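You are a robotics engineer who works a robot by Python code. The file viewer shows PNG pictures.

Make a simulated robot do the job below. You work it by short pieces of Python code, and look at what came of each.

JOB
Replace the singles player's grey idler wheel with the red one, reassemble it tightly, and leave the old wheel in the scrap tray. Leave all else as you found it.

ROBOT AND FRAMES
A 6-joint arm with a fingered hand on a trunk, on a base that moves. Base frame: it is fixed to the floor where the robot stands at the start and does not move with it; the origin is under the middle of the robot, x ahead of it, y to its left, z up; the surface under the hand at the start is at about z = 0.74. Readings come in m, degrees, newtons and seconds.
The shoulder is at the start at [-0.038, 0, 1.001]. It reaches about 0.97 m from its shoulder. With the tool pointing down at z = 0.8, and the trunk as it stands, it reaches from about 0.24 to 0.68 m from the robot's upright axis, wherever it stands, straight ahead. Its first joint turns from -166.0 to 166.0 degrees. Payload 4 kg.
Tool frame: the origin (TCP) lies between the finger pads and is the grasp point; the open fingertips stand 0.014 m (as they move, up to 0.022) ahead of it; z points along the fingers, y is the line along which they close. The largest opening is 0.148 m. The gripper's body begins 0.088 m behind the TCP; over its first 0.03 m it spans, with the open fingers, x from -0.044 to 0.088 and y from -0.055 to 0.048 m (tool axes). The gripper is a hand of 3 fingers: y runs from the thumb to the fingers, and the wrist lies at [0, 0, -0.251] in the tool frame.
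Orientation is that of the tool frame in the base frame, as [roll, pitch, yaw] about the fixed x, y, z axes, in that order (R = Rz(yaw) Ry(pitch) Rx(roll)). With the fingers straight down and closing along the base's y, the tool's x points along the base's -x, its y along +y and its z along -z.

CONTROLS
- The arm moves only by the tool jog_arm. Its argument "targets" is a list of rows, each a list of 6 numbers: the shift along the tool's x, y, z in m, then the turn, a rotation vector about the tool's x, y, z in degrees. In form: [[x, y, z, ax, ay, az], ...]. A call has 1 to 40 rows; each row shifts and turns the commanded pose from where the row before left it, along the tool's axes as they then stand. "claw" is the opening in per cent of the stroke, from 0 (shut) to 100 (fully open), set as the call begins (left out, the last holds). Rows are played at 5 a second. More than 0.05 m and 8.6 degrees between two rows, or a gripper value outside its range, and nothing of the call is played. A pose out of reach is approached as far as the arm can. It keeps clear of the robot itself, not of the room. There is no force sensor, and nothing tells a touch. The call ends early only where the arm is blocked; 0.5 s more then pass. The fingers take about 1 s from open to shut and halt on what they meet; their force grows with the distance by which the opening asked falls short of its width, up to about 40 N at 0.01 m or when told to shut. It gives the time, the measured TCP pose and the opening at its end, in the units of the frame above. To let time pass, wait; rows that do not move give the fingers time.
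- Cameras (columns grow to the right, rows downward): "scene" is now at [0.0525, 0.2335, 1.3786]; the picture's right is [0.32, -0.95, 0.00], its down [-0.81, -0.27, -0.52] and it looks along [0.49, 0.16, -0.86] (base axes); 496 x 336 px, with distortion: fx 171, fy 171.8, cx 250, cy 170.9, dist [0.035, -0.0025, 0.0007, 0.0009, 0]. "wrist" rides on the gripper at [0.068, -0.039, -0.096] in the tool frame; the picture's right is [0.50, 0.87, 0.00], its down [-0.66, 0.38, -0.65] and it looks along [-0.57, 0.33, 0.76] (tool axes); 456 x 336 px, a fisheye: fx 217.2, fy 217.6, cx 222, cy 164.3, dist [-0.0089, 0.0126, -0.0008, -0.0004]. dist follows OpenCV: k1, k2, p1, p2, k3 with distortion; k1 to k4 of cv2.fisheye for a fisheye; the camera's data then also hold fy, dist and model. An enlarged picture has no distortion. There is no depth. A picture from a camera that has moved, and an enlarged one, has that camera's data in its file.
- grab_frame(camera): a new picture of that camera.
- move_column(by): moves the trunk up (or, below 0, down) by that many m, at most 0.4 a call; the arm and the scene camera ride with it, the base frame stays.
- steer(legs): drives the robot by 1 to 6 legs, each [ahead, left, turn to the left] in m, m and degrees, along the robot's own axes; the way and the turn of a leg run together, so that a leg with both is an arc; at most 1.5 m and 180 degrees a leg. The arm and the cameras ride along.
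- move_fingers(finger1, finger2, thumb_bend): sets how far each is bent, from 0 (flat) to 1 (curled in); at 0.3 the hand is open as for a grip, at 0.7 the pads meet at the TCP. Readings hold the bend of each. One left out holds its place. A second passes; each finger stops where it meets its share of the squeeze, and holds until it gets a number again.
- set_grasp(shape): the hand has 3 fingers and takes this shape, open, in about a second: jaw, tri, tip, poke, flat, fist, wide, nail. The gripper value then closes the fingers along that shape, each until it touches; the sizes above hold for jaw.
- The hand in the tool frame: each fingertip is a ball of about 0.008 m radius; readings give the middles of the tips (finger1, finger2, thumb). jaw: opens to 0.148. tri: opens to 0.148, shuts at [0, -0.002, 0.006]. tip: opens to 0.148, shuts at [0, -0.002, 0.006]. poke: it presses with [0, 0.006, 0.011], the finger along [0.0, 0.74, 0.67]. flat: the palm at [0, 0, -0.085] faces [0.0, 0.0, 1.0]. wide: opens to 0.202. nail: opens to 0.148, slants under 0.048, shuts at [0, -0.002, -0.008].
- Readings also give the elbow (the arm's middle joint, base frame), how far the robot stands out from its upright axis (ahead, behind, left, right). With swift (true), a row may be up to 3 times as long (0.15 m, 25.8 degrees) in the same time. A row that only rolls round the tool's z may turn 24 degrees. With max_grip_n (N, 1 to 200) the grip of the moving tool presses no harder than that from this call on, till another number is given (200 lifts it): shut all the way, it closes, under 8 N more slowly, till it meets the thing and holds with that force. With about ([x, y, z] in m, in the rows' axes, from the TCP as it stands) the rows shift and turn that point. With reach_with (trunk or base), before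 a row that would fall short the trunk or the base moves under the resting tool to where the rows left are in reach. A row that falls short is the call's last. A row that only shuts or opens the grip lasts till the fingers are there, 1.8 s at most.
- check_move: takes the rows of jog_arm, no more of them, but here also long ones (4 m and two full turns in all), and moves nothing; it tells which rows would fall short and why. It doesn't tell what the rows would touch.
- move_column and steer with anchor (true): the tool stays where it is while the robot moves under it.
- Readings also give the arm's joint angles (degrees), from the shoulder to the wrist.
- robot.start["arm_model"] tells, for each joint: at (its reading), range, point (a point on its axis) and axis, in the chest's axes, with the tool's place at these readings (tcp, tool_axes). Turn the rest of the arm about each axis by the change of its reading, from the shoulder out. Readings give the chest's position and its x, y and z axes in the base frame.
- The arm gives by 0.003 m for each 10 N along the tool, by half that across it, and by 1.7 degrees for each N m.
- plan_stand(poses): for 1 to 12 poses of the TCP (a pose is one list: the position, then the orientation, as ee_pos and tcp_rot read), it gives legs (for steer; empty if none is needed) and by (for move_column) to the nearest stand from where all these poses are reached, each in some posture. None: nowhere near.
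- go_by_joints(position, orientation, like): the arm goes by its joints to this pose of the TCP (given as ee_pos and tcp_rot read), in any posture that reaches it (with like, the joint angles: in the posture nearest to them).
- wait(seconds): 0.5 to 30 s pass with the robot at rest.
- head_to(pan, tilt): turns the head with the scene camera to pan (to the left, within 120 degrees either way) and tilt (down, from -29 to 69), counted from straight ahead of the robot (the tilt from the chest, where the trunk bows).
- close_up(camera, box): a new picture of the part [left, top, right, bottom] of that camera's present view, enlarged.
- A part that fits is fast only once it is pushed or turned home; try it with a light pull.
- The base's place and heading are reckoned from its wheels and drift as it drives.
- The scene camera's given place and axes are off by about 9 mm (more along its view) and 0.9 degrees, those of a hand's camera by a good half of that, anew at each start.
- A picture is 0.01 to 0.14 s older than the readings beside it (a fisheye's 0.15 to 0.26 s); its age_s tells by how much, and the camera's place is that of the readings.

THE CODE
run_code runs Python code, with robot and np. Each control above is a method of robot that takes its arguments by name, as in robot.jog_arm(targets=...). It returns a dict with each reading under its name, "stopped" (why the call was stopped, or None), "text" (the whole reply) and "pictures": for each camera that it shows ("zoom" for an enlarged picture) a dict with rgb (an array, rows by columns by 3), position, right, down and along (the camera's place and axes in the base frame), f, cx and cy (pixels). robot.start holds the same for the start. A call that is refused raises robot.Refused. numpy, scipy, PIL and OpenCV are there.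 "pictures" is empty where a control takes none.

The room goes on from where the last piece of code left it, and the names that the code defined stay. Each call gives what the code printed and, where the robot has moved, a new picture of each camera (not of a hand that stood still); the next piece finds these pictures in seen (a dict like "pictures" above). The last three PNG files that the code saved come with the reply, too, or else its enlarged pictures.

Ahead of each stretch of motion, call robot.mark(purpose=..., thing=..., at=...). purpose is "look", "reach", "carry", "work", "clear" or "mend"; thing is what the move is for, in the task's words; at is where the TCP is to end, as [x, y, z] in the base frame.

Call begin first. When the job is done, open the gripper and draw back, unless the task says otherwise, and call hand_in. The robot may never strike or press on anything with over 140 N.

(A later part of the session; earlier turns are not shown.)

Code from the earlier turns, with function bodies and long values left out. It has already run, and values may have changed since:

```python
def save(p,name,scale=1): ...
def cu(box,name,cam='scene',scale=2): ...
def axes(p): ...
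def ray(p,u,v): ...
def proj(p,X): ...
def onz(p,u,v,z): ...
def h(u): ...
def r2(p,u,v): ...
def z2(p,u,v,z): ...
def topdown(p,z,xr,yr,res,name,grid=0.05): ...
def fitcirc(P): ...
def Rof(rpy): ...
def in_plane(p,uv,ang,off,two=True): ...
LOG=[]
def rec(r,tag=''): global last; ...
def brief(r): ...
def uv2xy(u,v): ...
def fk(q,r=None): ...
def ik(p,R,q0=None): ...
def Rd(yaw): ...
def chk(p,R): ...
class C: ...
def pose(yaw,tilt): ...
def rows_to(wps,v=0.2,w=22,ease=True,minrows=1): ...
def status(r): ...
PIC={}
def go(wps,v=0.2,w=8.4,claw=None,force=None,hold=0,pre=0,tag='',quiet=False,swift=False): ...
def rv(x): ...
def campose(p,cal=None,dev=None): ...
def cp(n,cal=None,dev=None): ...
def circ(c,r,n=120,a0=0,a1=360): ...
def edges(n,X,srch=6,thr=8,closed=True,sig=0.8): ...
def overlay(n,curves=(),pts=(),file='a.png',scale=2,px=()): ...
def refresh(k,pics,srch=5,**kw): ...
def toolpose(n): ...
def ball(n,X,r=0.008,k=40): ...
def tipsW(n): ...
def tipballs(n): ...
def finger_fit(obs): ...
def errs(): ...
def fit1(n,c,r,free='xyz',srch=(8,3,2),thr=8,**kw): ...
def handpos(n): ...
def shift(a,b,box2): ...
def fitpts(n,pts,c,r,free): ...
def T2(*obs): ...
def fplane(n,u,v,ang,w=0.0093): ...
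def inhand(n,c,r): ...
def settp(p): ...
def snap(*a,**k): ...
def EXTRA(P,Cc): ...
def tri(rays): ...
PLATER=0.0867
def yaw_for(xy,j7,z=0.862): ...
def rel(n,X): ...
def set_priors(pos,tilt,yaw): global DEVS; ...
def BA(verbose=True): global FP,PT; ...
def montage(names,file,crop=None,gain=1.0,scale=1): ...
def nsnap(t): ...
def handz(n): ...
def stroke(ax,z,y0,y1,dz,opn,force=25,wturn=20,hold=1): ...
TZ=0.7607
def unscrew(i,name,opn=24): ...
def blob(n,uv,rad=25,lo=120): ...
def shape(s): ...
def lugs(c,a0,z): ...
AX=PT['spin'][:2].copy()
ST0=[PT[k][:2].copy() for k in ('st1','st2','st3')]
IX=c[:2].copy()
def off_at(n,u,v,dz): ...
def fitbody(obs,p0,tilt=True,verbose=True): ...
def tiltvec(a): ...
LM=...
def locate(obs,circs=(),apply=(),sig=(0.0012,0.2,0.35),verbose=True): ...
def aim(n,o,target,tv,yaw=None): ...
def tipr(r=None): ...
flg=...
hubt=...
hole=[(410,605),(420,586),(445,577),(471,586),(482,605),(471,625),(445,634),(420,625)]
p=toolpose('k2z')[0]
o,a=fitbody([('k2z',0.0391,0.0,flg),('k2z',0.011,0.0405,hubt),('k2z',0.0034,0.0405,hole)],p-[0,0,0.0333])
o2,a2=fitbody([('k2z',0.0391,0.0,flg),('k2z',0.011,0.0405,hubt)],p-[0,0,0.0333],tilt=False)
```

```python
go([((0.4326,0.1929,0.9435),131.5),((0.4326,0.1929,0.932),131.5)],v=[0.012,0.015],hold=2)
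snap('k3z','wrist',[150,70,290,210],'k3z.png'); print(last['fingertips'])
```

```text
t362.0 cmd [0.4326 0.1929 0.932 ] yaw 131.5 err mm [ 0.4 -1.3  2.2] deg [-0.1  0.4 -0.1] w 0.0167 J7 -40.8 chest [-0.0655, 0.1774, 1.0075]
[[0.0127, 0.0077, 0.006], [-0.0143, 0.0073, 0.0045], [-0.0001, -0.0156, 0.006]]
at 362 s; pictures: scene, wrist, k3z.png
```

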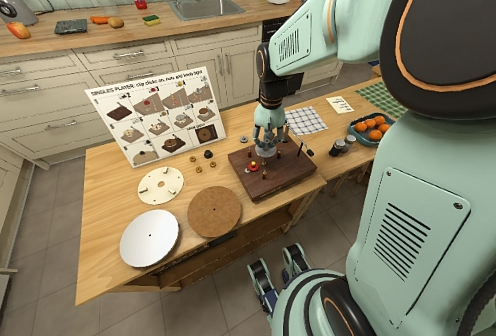

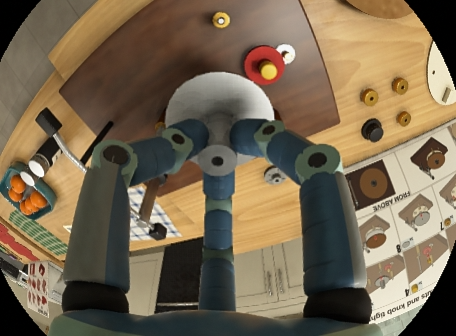

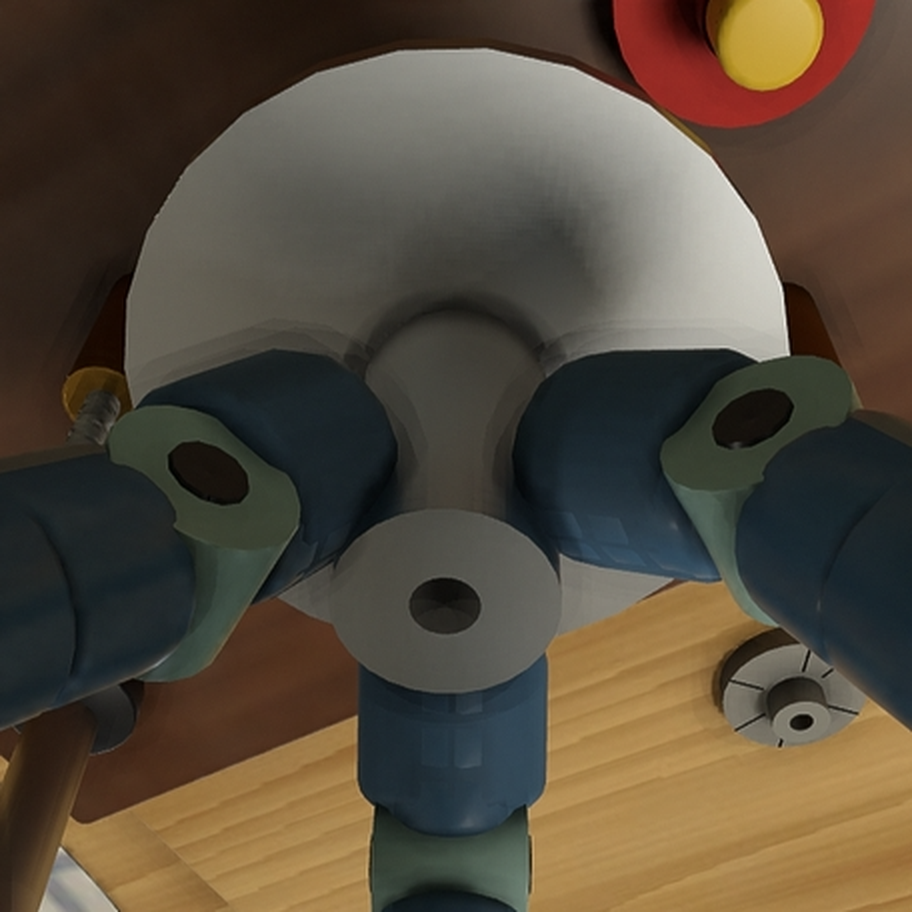

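```python
go([((0.4335,0.1926,0.915),131.5),((0.4335,0.1926,0.872),131.5)],v=[0.025,0.04],hold=2)
snap('k4z','wrist',[150,70,290,210],'k4z.png'); snap('k4s','scene',[243,146,283,186],'k4s.png'); print(last['fingertips'])
```

```text
t364.5 cmd [0.4335 0.1926 0.872 ] yaw 131.5 err mm [ 0.6 -0.3  1.6] deg [-0.1  0.4 -0.1] w 0.0168 J7 -40.9 chest [-0.0653, 0.1775, 1.0075]
[[0.0127, 0.0077, 0.006], [-0.0143, 0.0073, 0.0045], [-0.0001, -0.0156, 0.006]]
at 365 s; pictures: scene, wrist, k4z.png, k4s.png
```

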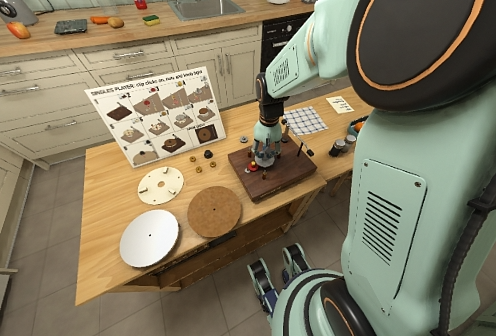

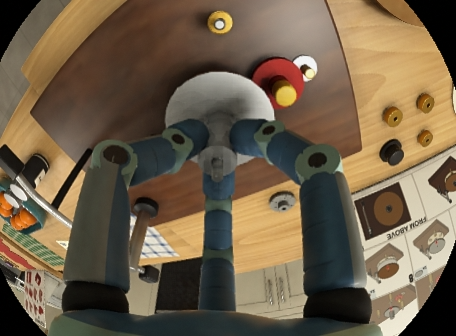

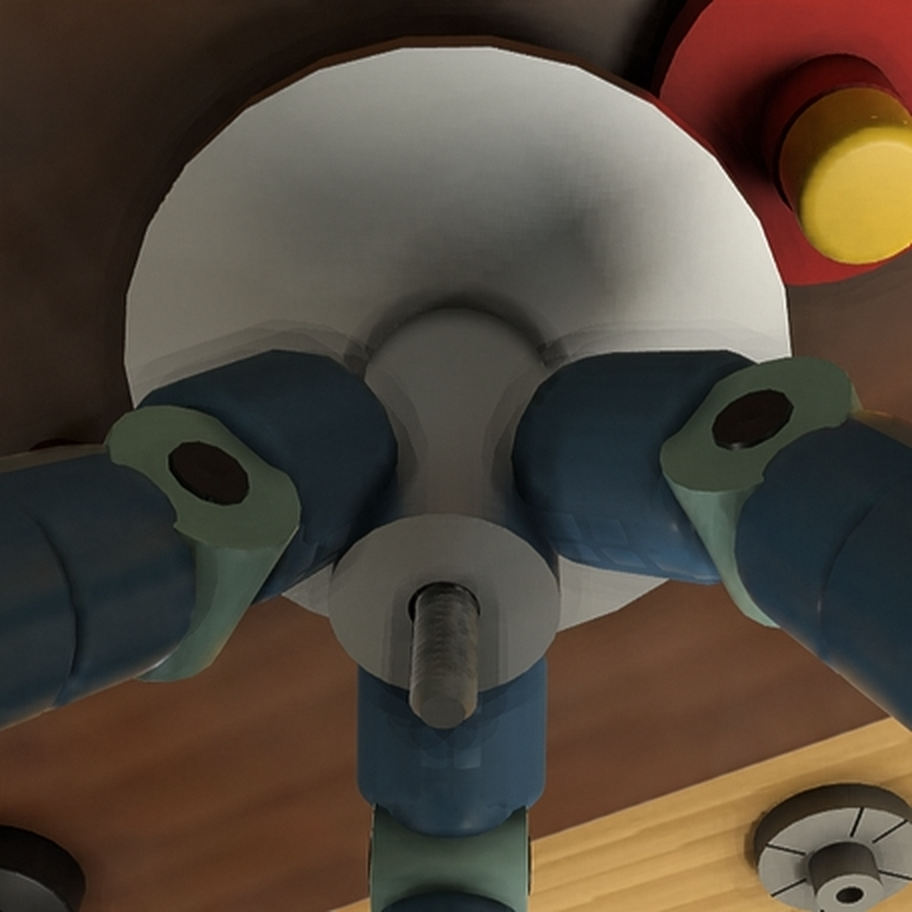

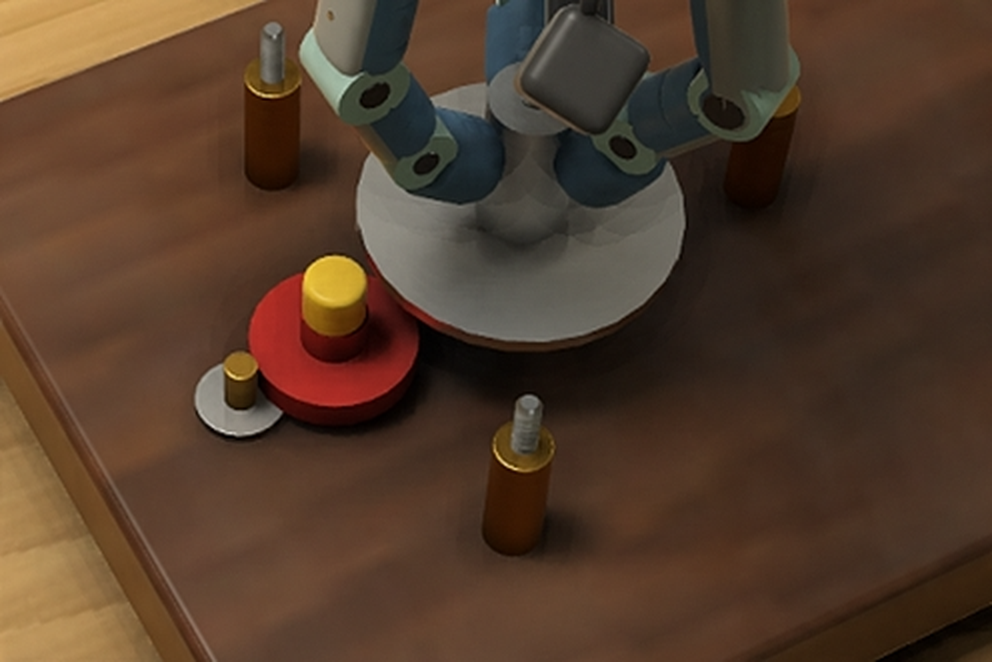

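```python
go([((0.4335,0.1915,0.8555),131.5)],v=0.018,hold=2)
snap('k5z','wrist',[150,70,290,210],'k5z.png'); snap('k5y','scene',[243,157,263,177]); montage(['d1y','k5y'],'a.png',scale=1.6); print(last['fingertips'])
```

```text
t366.0 cmd [0.4335 0.1915 0.8555] yaw 131.5 err mm [ 1.1 -1.3  2.3] deg [-0.   0.4 -0.1] w 0.0168 J7 -41.2 chest [-0.0656, 0.1777, 1.0076]
[[0.0136, 0.0075, 0.0057], [-0.0144, 0.0074, 0.0051], [-0.0001, -0.0156, 0.006]]
at 366 s; pictures: scene, wrist, k5z.png, a.png
```

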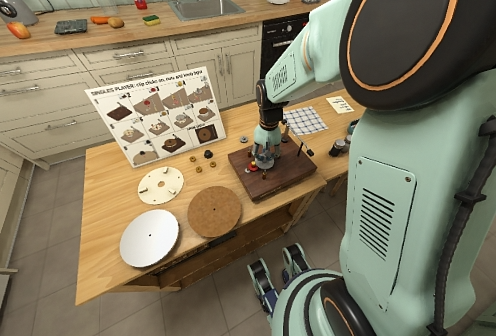

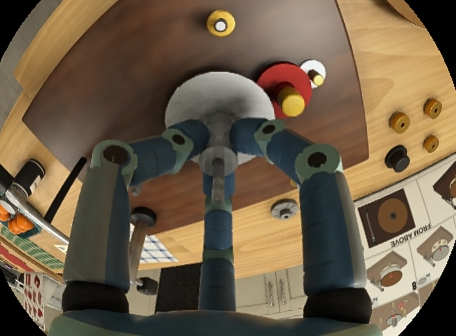

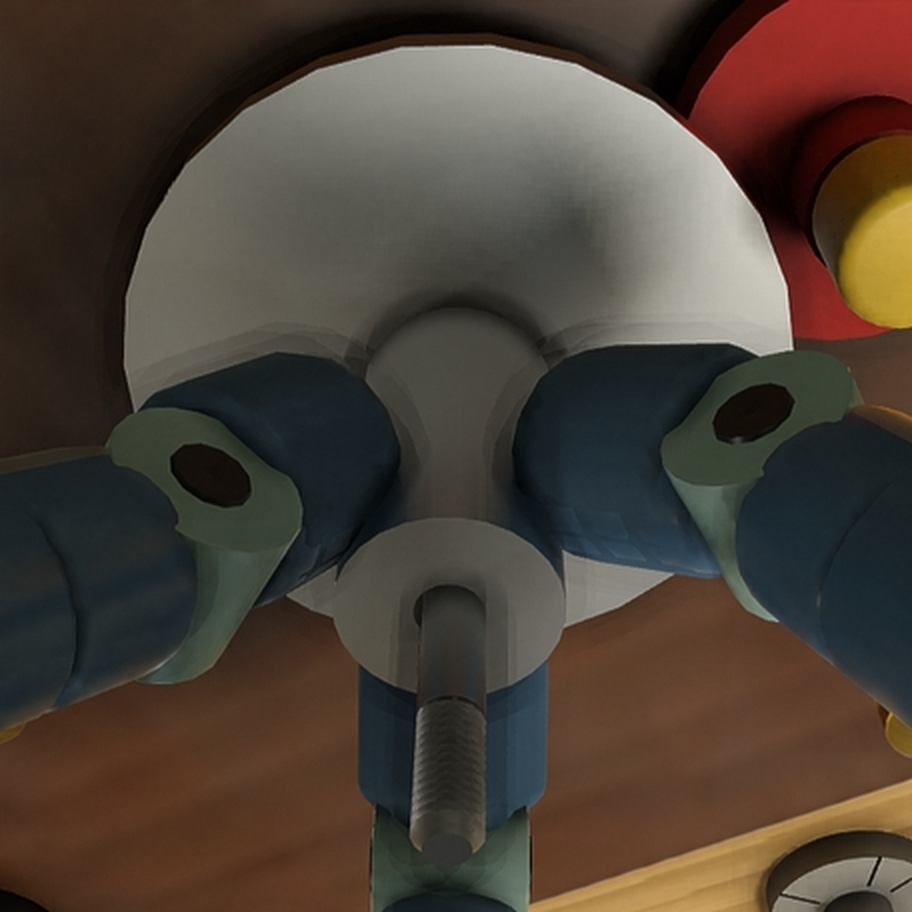

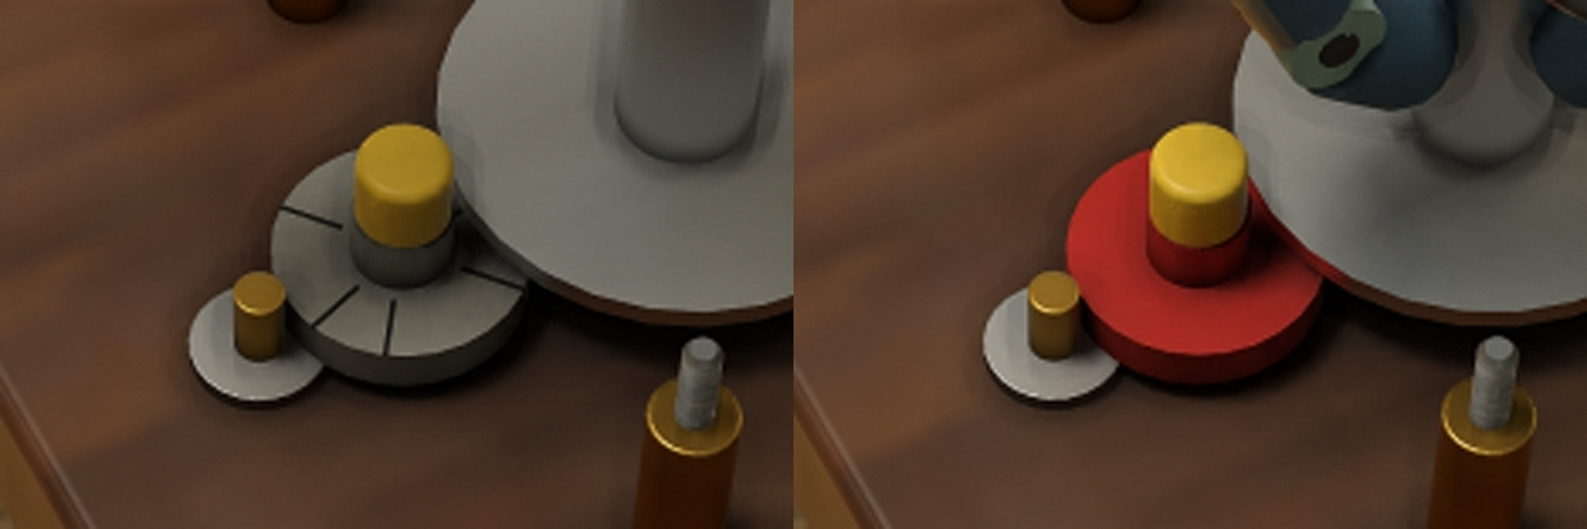

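```python
robot.mark(purpose='clear',thing='drive wheel',at=[0.4335,0.1915,0.925])
go([((0.4335,0.1915,0.925),131.5)],v=0.12,claw=30,pre=3,quiet=True)
for i,(tag,r) in enumerate(LOG):
    if r.get('shape')=='wide' and r['time']>150:
        print(i,tag,r['time'],r['ee_pos'],r['tcp_rot'],'cmd',r.get('cmd',[None])[0],r['gripper_width'],np.array(r['fingertips']).round(4).tolist())
for k in PIC:
    if k.startswith('q'): print(k,PIC[k]['cam'],PIC[k]['cmd'][0],PIC[k]['f'],PIC[k]['rgb'].shape)
snap('l0s','scene',[125,160,195,212],'l0s.png'); snap('l0p','scene',[235,140,295,190],'l0p.png')
```

```text
106 wide 248.1 [0.4353, 0.1892, 0.9153] [-179.9, 0.1, 131.2] cmd [0.4341 0.1903 0.915 ] 0.202 [[0.0958, 0.0545, -0.0117], [-0.095, 0.0548, -0.0115], [0.0, -0.1089, -0.0128]]
107  249.1 [0.4358, 0.1893, 0.8845] [-179.9, 0.1, 131.2] cmd [0.4341 0.1903 0.885 ] 0.184 [[0.0854, 0.0497, -0.0048], [-0.086, 0.0504, -0.0046], [-0.0006, -0.099, -0.0065]]
108  250.1 [0.4348, 0.189, 0.8596] [-179.9, 0.1, 131.2] cmd [0.4336 0.1905 0.859 ] 0.1839 [[0.0854, 0.0497, -0.0048], [-0.086, 0.0504, -0.0046], [0.0002, -0.098, -0.0055]]
109  252.1 [0.434, 0.1902, 0.8599] [-180.0, 0.2, 131.2] cmd [0.4336 0.1905 0.859 ] 0.1471 [[0.0723, 0.0423, 0.0059], [-0.0721, 0.0405, 0.0051], [0.0001, -0.0831, 0.0051]]
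110  253.0 [0.4327, 0.1895, 0.8662] [-179.9, 0.1, 131.2] cmd [0.4336 0.1905 0.866 ] 0.1452 [[0.0726, 0.041, 0.005], [-0.0721, 0.0405, 0.0051], [0.0004, -0.0845, 0.0036]]
111  254.9 [0.4347, 0.19, 0.9207] [-179.9, 0.1, 131.2] cmd [0.4336 0.1905 0.92  ] 0.1452 [[0.0726, 0.041, 0.005], [-0.0721, 0.0405, 0.0051], [0.0002, -0.0836, 0.0056]]
112  260.0 [0.477, 0.6077, 0.7798] [-179.9, 0.1, 131.2] cmd [0.475  0.61   0.7765] 0.1445 [[0.0712, 0.041, 0.0054], [-0.0721, 0.0405, 0.0051], [0.0, -0.0828, 0.0051]]
113  261.7 [0.4765, 0.607, 0.7786] [-179.9, 0.1, 131.2] cmd [0.475  0.61   0.7765] 0.1785 [[0.0844, 0.0478, -0.0039], [-0.0836, 0.0485, -0.0036], [-0.0007, -0.0969, -0.0043]]
114  262.6 [0.4765, 0.6074, 0.8197] [-179.9, 0.1, 131.2] cmd [0.475 0.61  0.82 ] 0.1785 [[0.0844, 0.0478, -0.0039], [-0.0836, 0.0485, -0.0036], [-0.0007, -0.0969, -0.0043]]
115  265.2 [0.4375, 0.2096, 0.9245] [179.9, 0.0, 119.9] cmd [0.437 0.21  0.925] 0.1446 [[0.0708, 0.0397, 0.0059], [-0.0699, 0.0402, 0.0063], [-0.0006, -0.0806, 0.0057]]
q0 wrist [0.4341 0.1903 0.885 ] 106.3 (456, 456, 3)
q0m wrist [0.4341 0.1903 0.885 ] 285.1 (456, 456, 3)
q0s scene [0.4341 0.1903 0.885 ] 812.8 (331, 496, 3)
q1 wrist [0.4336 0.1905 0.859 ] 106.3 (456, 456, 3)
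q1s scene [0.4336 0.1905 0.859 ] 874.9 (331, 496, 3)
q1a wrist [0.4336 0.1905 0.859 ] 1357.2 (456, 456, 3)
q1m wrist [0.4336 0.1905 0.859 ] 255.9 (456, 456, 3)
q2 wrist [0.4336 0.1905 0.866 ] 106.3 (456, 456, 3)
q2s scene [0.4336 0.1905 0.866 ] 874.9 (331, 496, 3)
q3 wrist [0.4336 0.1905 0.92  ] 106.3 (456, 456, 3)
q3s scene [0.4336 0.1905 0.92  ] 758.9 (331, 496, 3)
q4 wrist [0.475  0.61   0.7765] 106.3 (456, 456, 3)
q5 wrist [0.475  0.61   0.7765] 106.3 (456, 456, 3)
q5m wrist [0.475  0.61   0.7765] 255.9 (456, 456, 3)
at 369 s; pictures: scene, wrist, l0s.png, l0p.png
```

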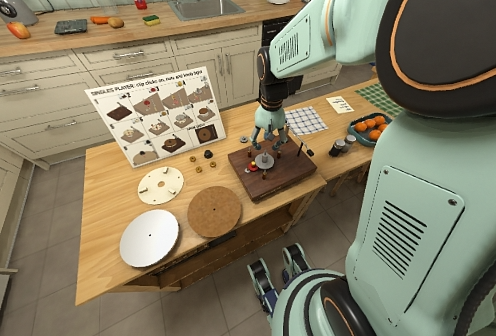

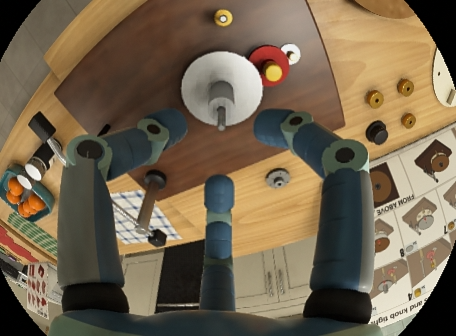

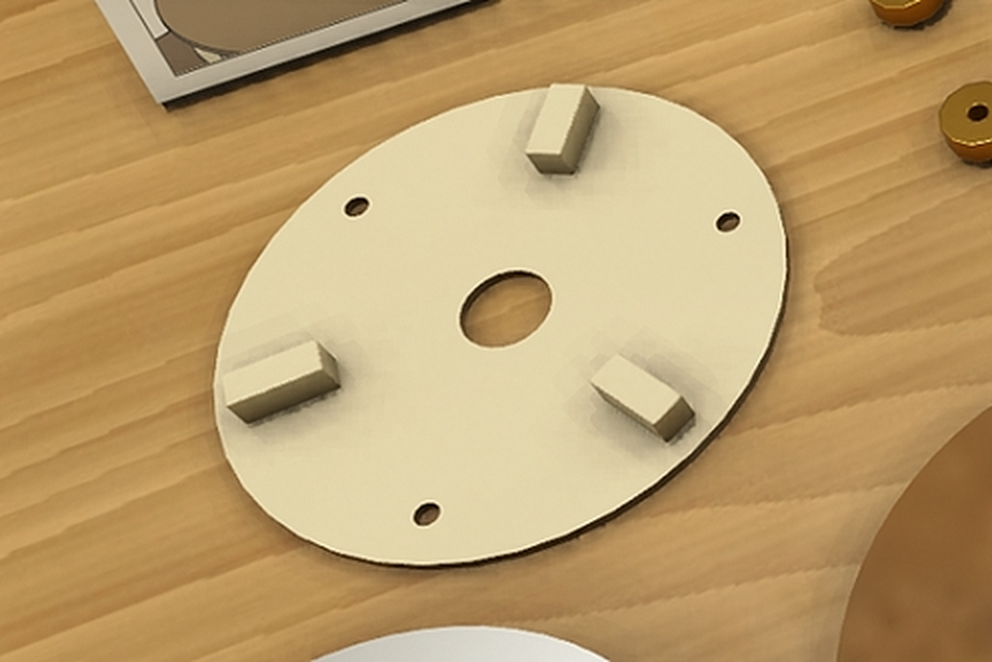

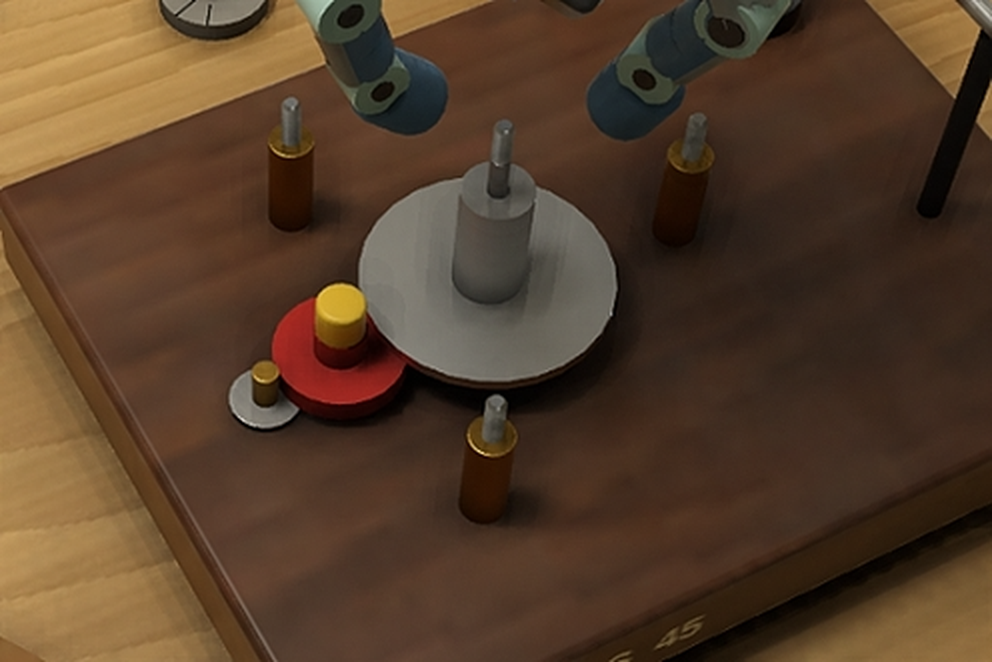

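```python
q=cp('l0s'); zt=TZ+0.0043
H=np.array([z2(q,*a,zt) for a in [(426.5,514),(356.5,206.5),(728,221.5)]]); print(H, H.mean(0))
c=H.mean(0); print([np.degrees(np.arctan2(*(h_-c)[1::-1])).round(2) for h_ in H],[np.linalg.norm(h_-c).round(4) for h_ in H])
S=np.array(ST0); print([np.degrees(np.arctan2(*(s-S.mean(0))[::-1])).round(2) for s in S],[np.linalg.norm(s-S.mean(0)).round(4) for s in S],S.mean(0))
print(fit1('l0s',c,PLATER,free='xy'))
robot.mark(purpose='reach',thing='plate',at=[0.475,0.61,0.7785])
shape('wide')
go([((0.445,0.33,0.925),131.5),((0.4745,0.6095,0.86),131.5),((0.4745,0.6095,0.815),131.5),((0.4745,0.6095,0.803),131.5)],v=[0.25,0.25,0.12,0.04],claw=89,hold=3)
snap('l1','wrist',[20,0,440,300],'l1.png')
print(inhand('l1',c,PLATER))
```

```text
[[0.4088 0.6342 0.765 ]
 [0.529  0.6588 0.765 ]
 [0.4901 0.5423 0.765 ]] [0.476  0.6118 0.765 ]
[np.float64(161.53), np.float64(41.59), np.float64(-78.5)] [np.float64(0.0708), np.float64(0.0709), np.float64(0.0709)]
[np.float64(161.65), np.float64(41.52), np.float64(-78.5)] [np.float64(0.0706), np.float64(0.0707), np.float64(0.0705)] [0.4342 0.1902]
(array([0.476 , 0.6118, 0.765 ]), np.float64(0.0867), 0.28, 119)
t372.8 cmd [0.4745 0.6095 0.803 ] yaw 131.5 err mm [ 2.9 -1.2  0.4] deg [-0.   0.  -0.1] w 0.178 J7 2.0 chest [-0.0655, 0.1775, 1.0075]
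(array([ -0.3,  -1.3, -37.4]), 0.05, 117)
at 373 s; pictures: scene, wrist, l1.png
```

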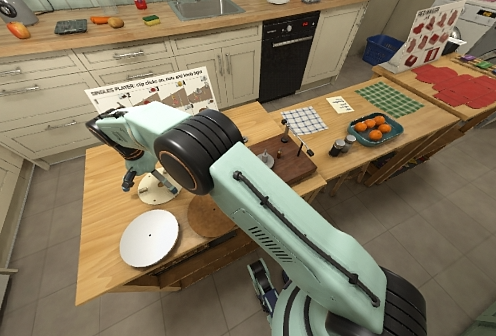

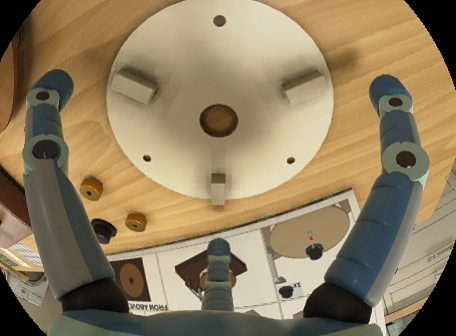

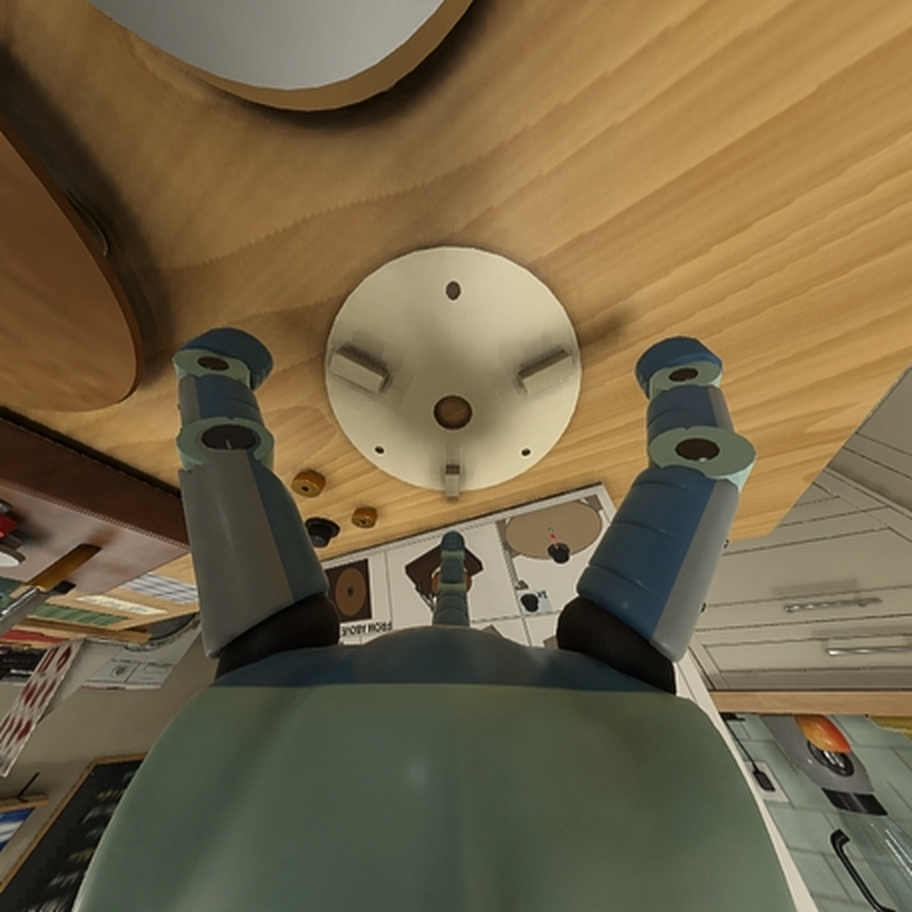

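```python
for n in ('q1','q2','q3','q4'):
    p=toolpose(n)[0]; print(n,inhand(n,p-[0,0,0.0125],PLATER))
go([((0.4743,0.6085,0.788),131.5),((0.4743,0.6085,0.7778),131.5)],v=[0.05,0.025],hold=3)
snap('l2','wrist',[20,0,440,300]); print(inhand('l2',toolpose('l2')[0]-[0,0,0.0125],PLATER))
```

```text
q1 (array([ -0. ,  -0.4, -12. ]), 0.08, 106)
q2 (array([ -0.3,  -0.6, -12.6]), 0.12, 103)
q3 (array([ -0.4,  -0.5, -12.9]), 0.08, 104)
q4 (array([  0.2,  -0.9, -12.9]), 0.07, 108)
t374.5 cmd [0.4743 0.6085 0.7778] yaw 131.5 err mm [ 2.6 -2.6  1. ] deg [-0.   0.  -0.1] w 0.178 J7 1.9 chest [-0.0655, 0.1775, 1.0075]
(array([ -0.5,   1.2, -12.2]), 0.06, 115)
at 375 s; pictures: scene, wrist, 571_zoom.png
```

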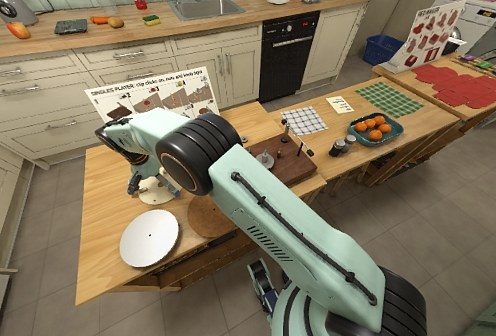

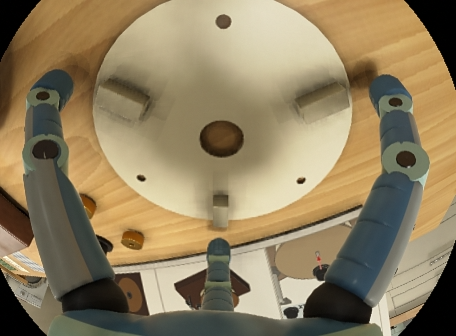

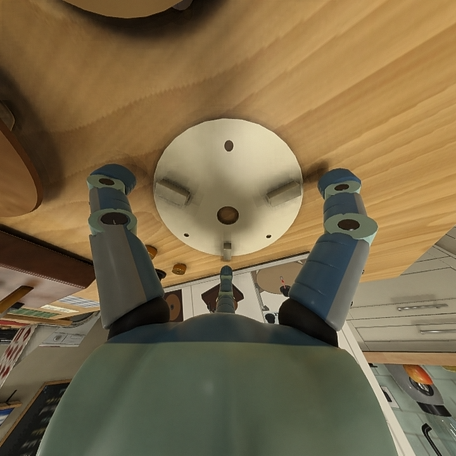

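```python
go([((0.4741,0.6098,0.7778),131.5)],claw=0,force=18,hold=7)
print(last['fingertips'])
robot.mark(purpose='carry',thing='plate',at=[0.4342,0.1903,0.859])
go([((0.4741,0.6098,0.786),131.5),((0.4741,0.607,0.81),131.5)],v=[0.025,0.07],claw=0,force=24,hold=1)
snap('l3','wrist',[20,0,440,300]); print(inhand('l3',toolpose('l3')[0]-[0,0,0.0125],PLATER)); print(last['fingertips'])
```

```text
t376.2 cmd [0.4741 0.6098 0.7778] yaw 131.5 err mm [ 2.  -0.7  1.3] deg [-0.1 -0.1 -0.1] w 0.1508 J7 2.0 chest [-0.0656, 0.1773, 1.0075]
[[0.0714, 0.0414, 0.0051], [-0.0725, 0.0417, 0.0046], [0.0002, -0.0839, 0.0052]]
t377.7 cmd [0.4741 0.607  0.81  ] yaw 131.5 err mm [ 1.2 -1.5  1.2] deg [-0.1  0.  -0.1] w 0.1462 J7 1.8 chest [-0.0654, 0.1775, 1.0075]
(array([ -0.6,  -0.5, -13.5]), 0.1, 111)
[[0.0714, 0.0414, 0.0051], [-0.0721, 0.0415, 0.0062], [0.0002, -0.0839, 0.0052]]
at 378 s; pictures: scene, wrist, 575_zoom.png
```

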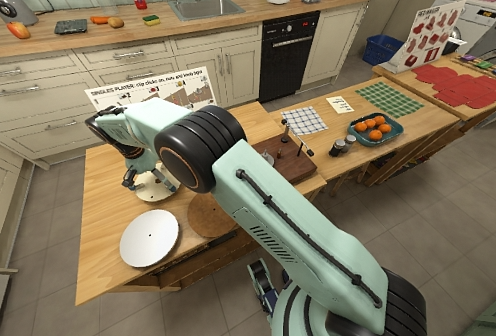

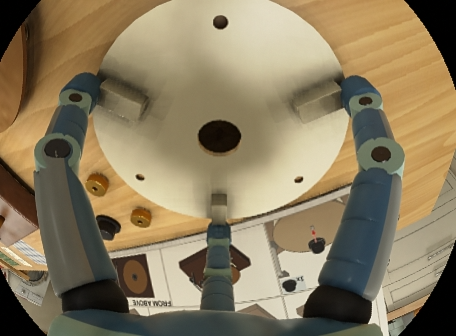

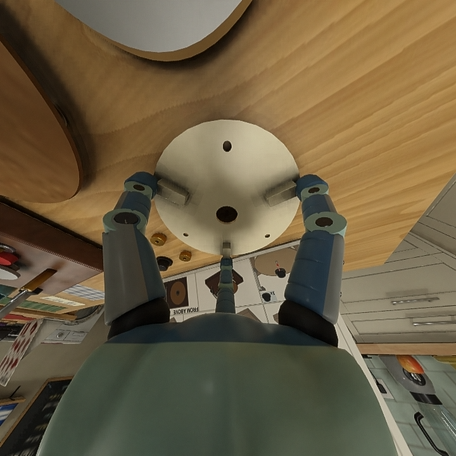

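```python
go([((0.470,0.56,0.875),131.5),((0.452,0.40,0.922),131.5),((0.4336,0.1912,0.922),131.5),((0.4336,0.1912,0.895),131.5),((0.4336,0.1912,0.885),131.5)],v=[0.12,0.17,0.17,0.06,0.025],hold=3)
snap('l4','wrist',[20,0,440,300]); snap('l4m','wrist',[85,0,355,240],'l4m.png'); snap('l4a','wrist',[205,5,237,37],'l4a.png'); snap('l4s','scene',[235,135,295,185],'l4s.png')
print(inhand('l4',toolpose('l4')[0]-[0,0,0.0135],PLATER))
```

```text
t382.6 cmd [0.4336 0.1912 0.885 ] yaw 131.5 err mm [ 0.3 -2.3 -0.3] deg [-0.1  0.  -0.1] w 0.1462 J7 -41.4 chest [-0.0654, 0.1775, 1.0075]
(array([ -0.4,  -0.4, -13.8]), 0.08, 108)
at 383 s; pictures: scene, wrist, l4m.png, l4a.png, l4s.png
```

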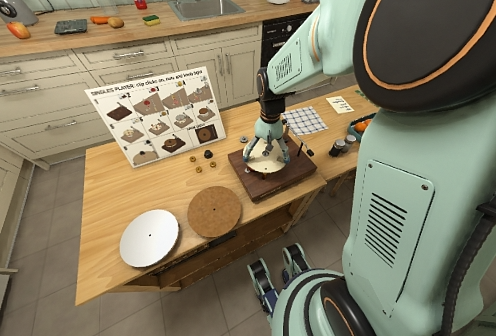

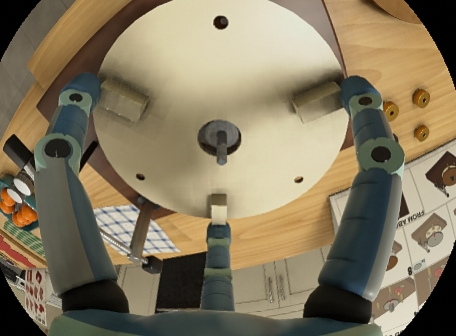

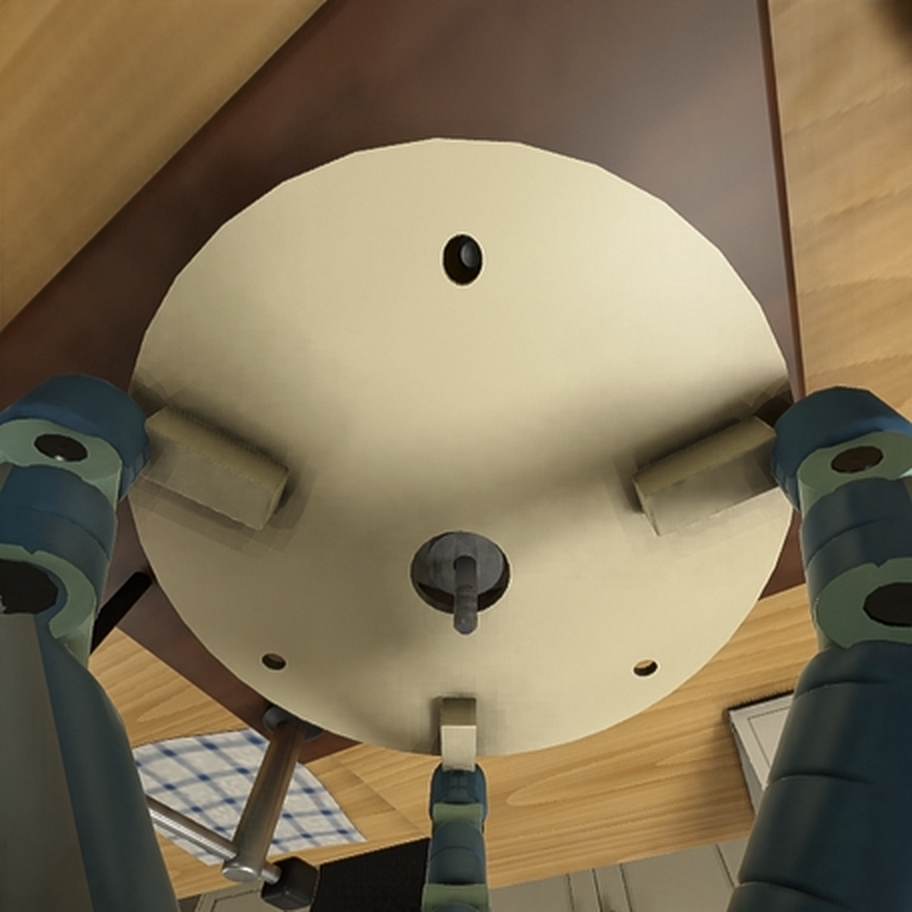

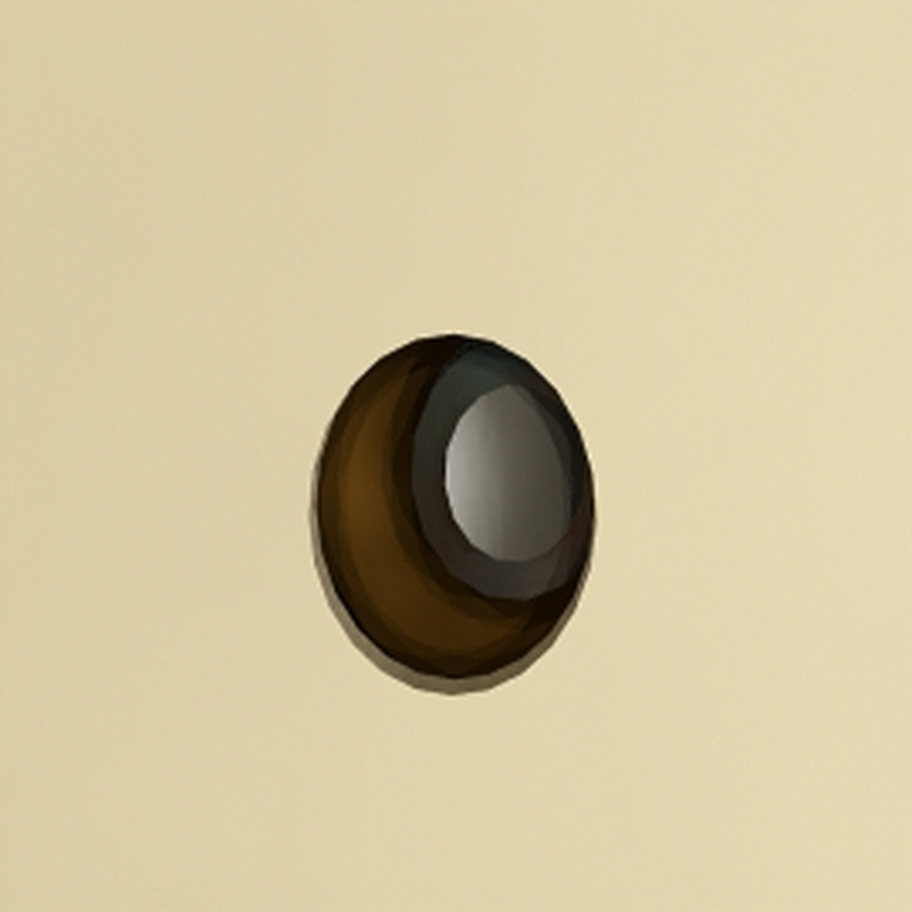

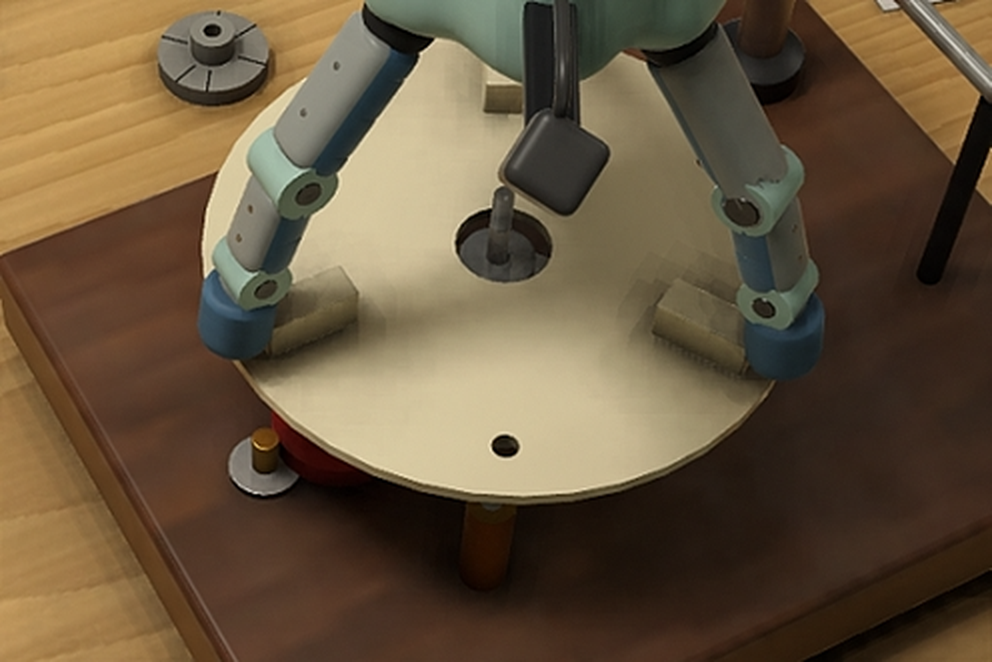

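```python
snap('l4c','wrist',[195,115,245,170],'l4c.png'); snap('l4d','wrist',[125,160,157,192]); snap('l4e','wrist',[283,164,315,196]); montage(['l4d','l4e'],'a.png',scale=2)
```

```text
at 383 s; pictures: l4c.png, a.png
```

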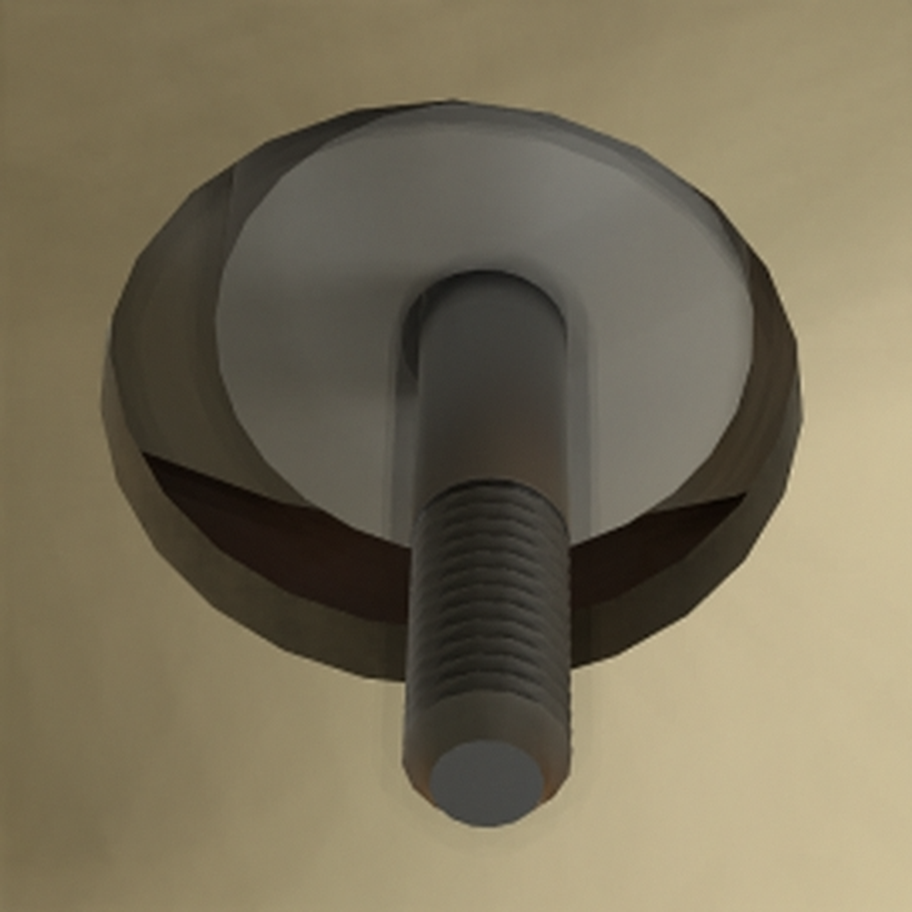

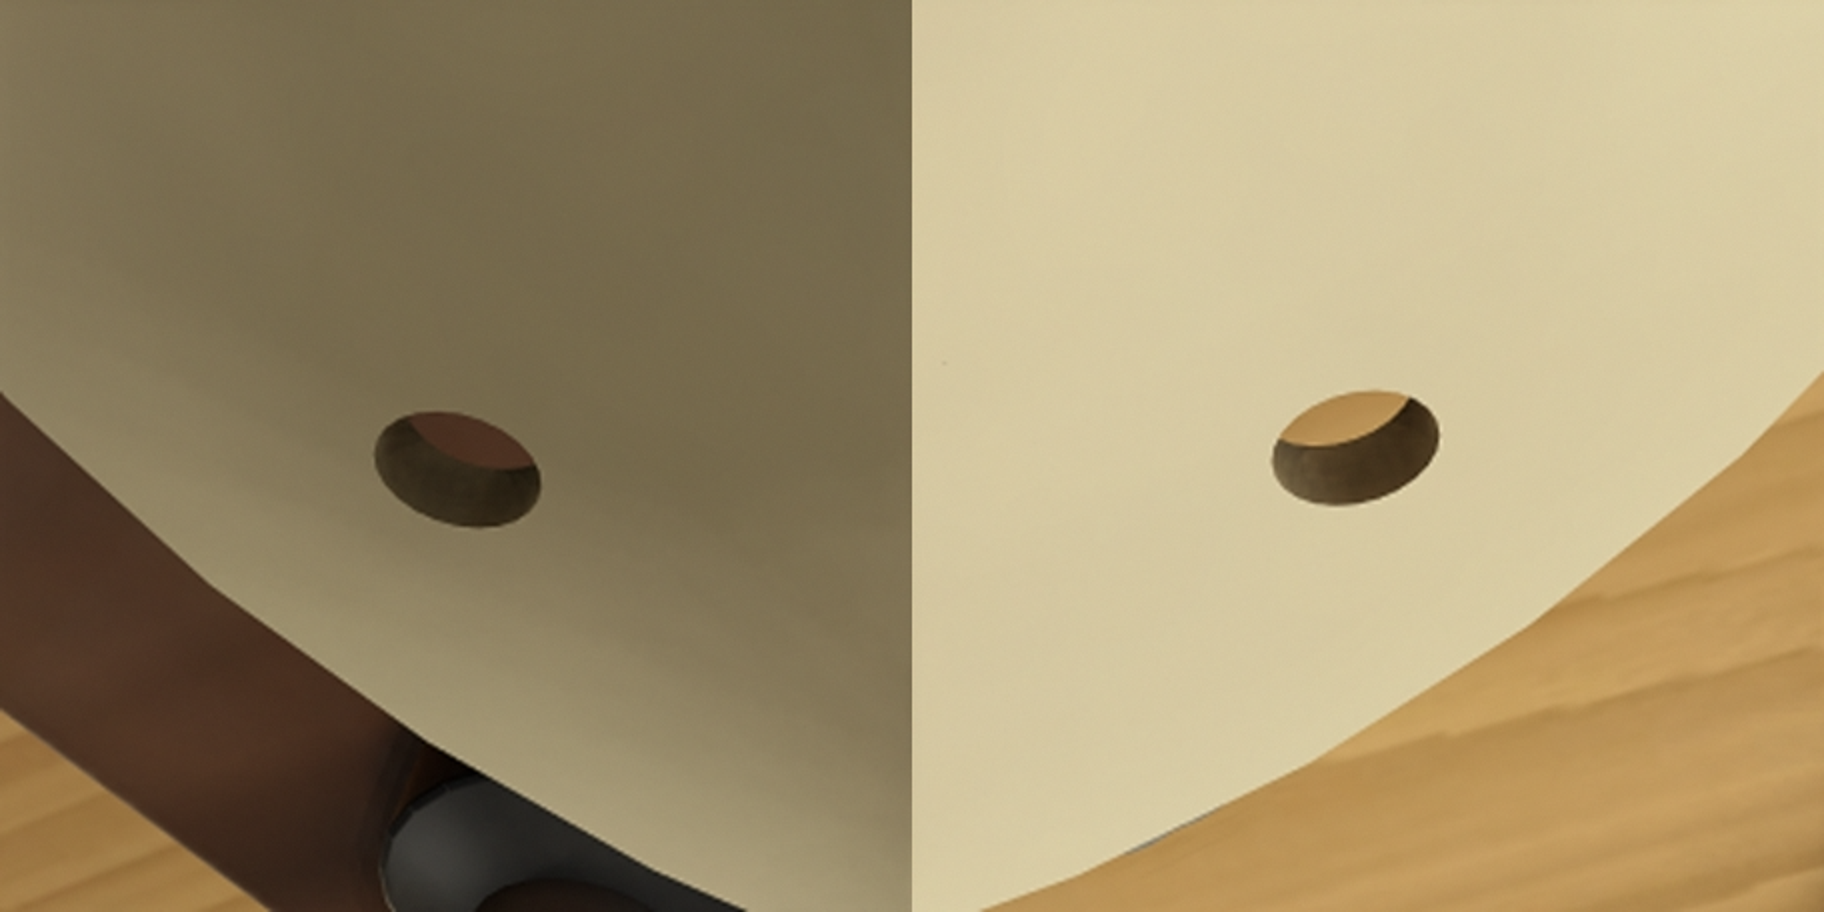

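```python
dv=locate([('l4a',LM['st1'],508,473),('l4c',LM['spin'],487,784)],apply=['l4','l4m','l4d','l4e'])
p=toolpose('l4')[0]; c,r,e,k=fit1('l4',p-[0,0,0.0138],PLATER); print('TCP',p,'plate',c,e)
H=np.array([z2(cp('l4a'),453,514,c[2]),z2(cp('l4e'),1356-912,448,c[2]),z2(cp('l4d'),457.5,469.5,c[2])]); print(H)
def rigid(H,S):
    H=np.array(H)[:,:2]; S=np.array(S)[:,:2]; a=H-H.mean(0); b=S-S.mean(0)
    th=np.degrees(np.arctan2(np.sum(a[:,0]*b[:,1]-a[:,1]*b[:,0]),np.sum(a*b)))
    return (S.mean(0)-H.mean(0))*1e3, th, (S-H)*1e3
print(rigid(H,ST0))
print(fitpts('l4c',[(101,400),(130,275),(235,163),(350,112),(452,99),(560,115),(665,165),(770,275),(802,405),(770,520),(685,620),(250,630),(150,540)],c,0.0145,'xyr'))
# scene check
print(z2(cp('l4s'),505.5,446.5,c[2]), z2(cp('l4s'),503.5,245,c[2]), z2(cp('l4s'),503,192,0.8924), z2(cp('l4s'),265,437,0.8239))
```

```text
dev mm [-0.09  0.76 -1.53] deg [ 0.04 -0.03 -0.35] res 0.3
TCP [0.4344 0.1888 0.8826] plate [0.434  0.1884 0.8689] 0.07
[[0.3671 0.211  0.8689]
 [0.4876 0.2356 0.8689]
 [0.4484 0.1193 0.8689]]
(array([-0.1424,  1.608 ]), np.float64(0.025963191612459302), array([[ 0.1499,  1.5187],
       [-0.4145,  1.4716],
       [-0.1625,  1.8337]]))
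(array([0.4343, 0.1886, 0.8689, 0.0141]), array([-0.  , -0.02, -0.05,  0.04,  0.1 ,  0.06, -0.06, -0.06, -0.07, -0.06,  0.17, -0.05, -0.  ]))
[0.3669 0.2108 0.8689] [0.434  0.1886 0.8689] [0.434  0.1907 0.8924] [0.4181 0.2645 0.8239]
at 383 s; pictures: none, as the robot has not moved
```

```python
go([((0.4335,0.1925,0.8805),131.5)],v=0.012,hold=3)
snap('l5a','wrist',[205,5,237,37]); snap('l5c','wrist',[195,115,245,170]); montage(['l5a','l5c'],'a.png',scale=2); snap('l5','wrist',[20,0,440,300])
```

```text
t383.7 cmd [0.4335 0.1925 0.8805] yaw 131.5 err mm [ 0.6 -1.4 -0.1] deg [-0.1  0.  -0.1] w 0.1462 J7 -41.1 chest [-0.0654, 0.1775, 1.0075]
at 384 s; pictures: scene, wrist, a.png
```

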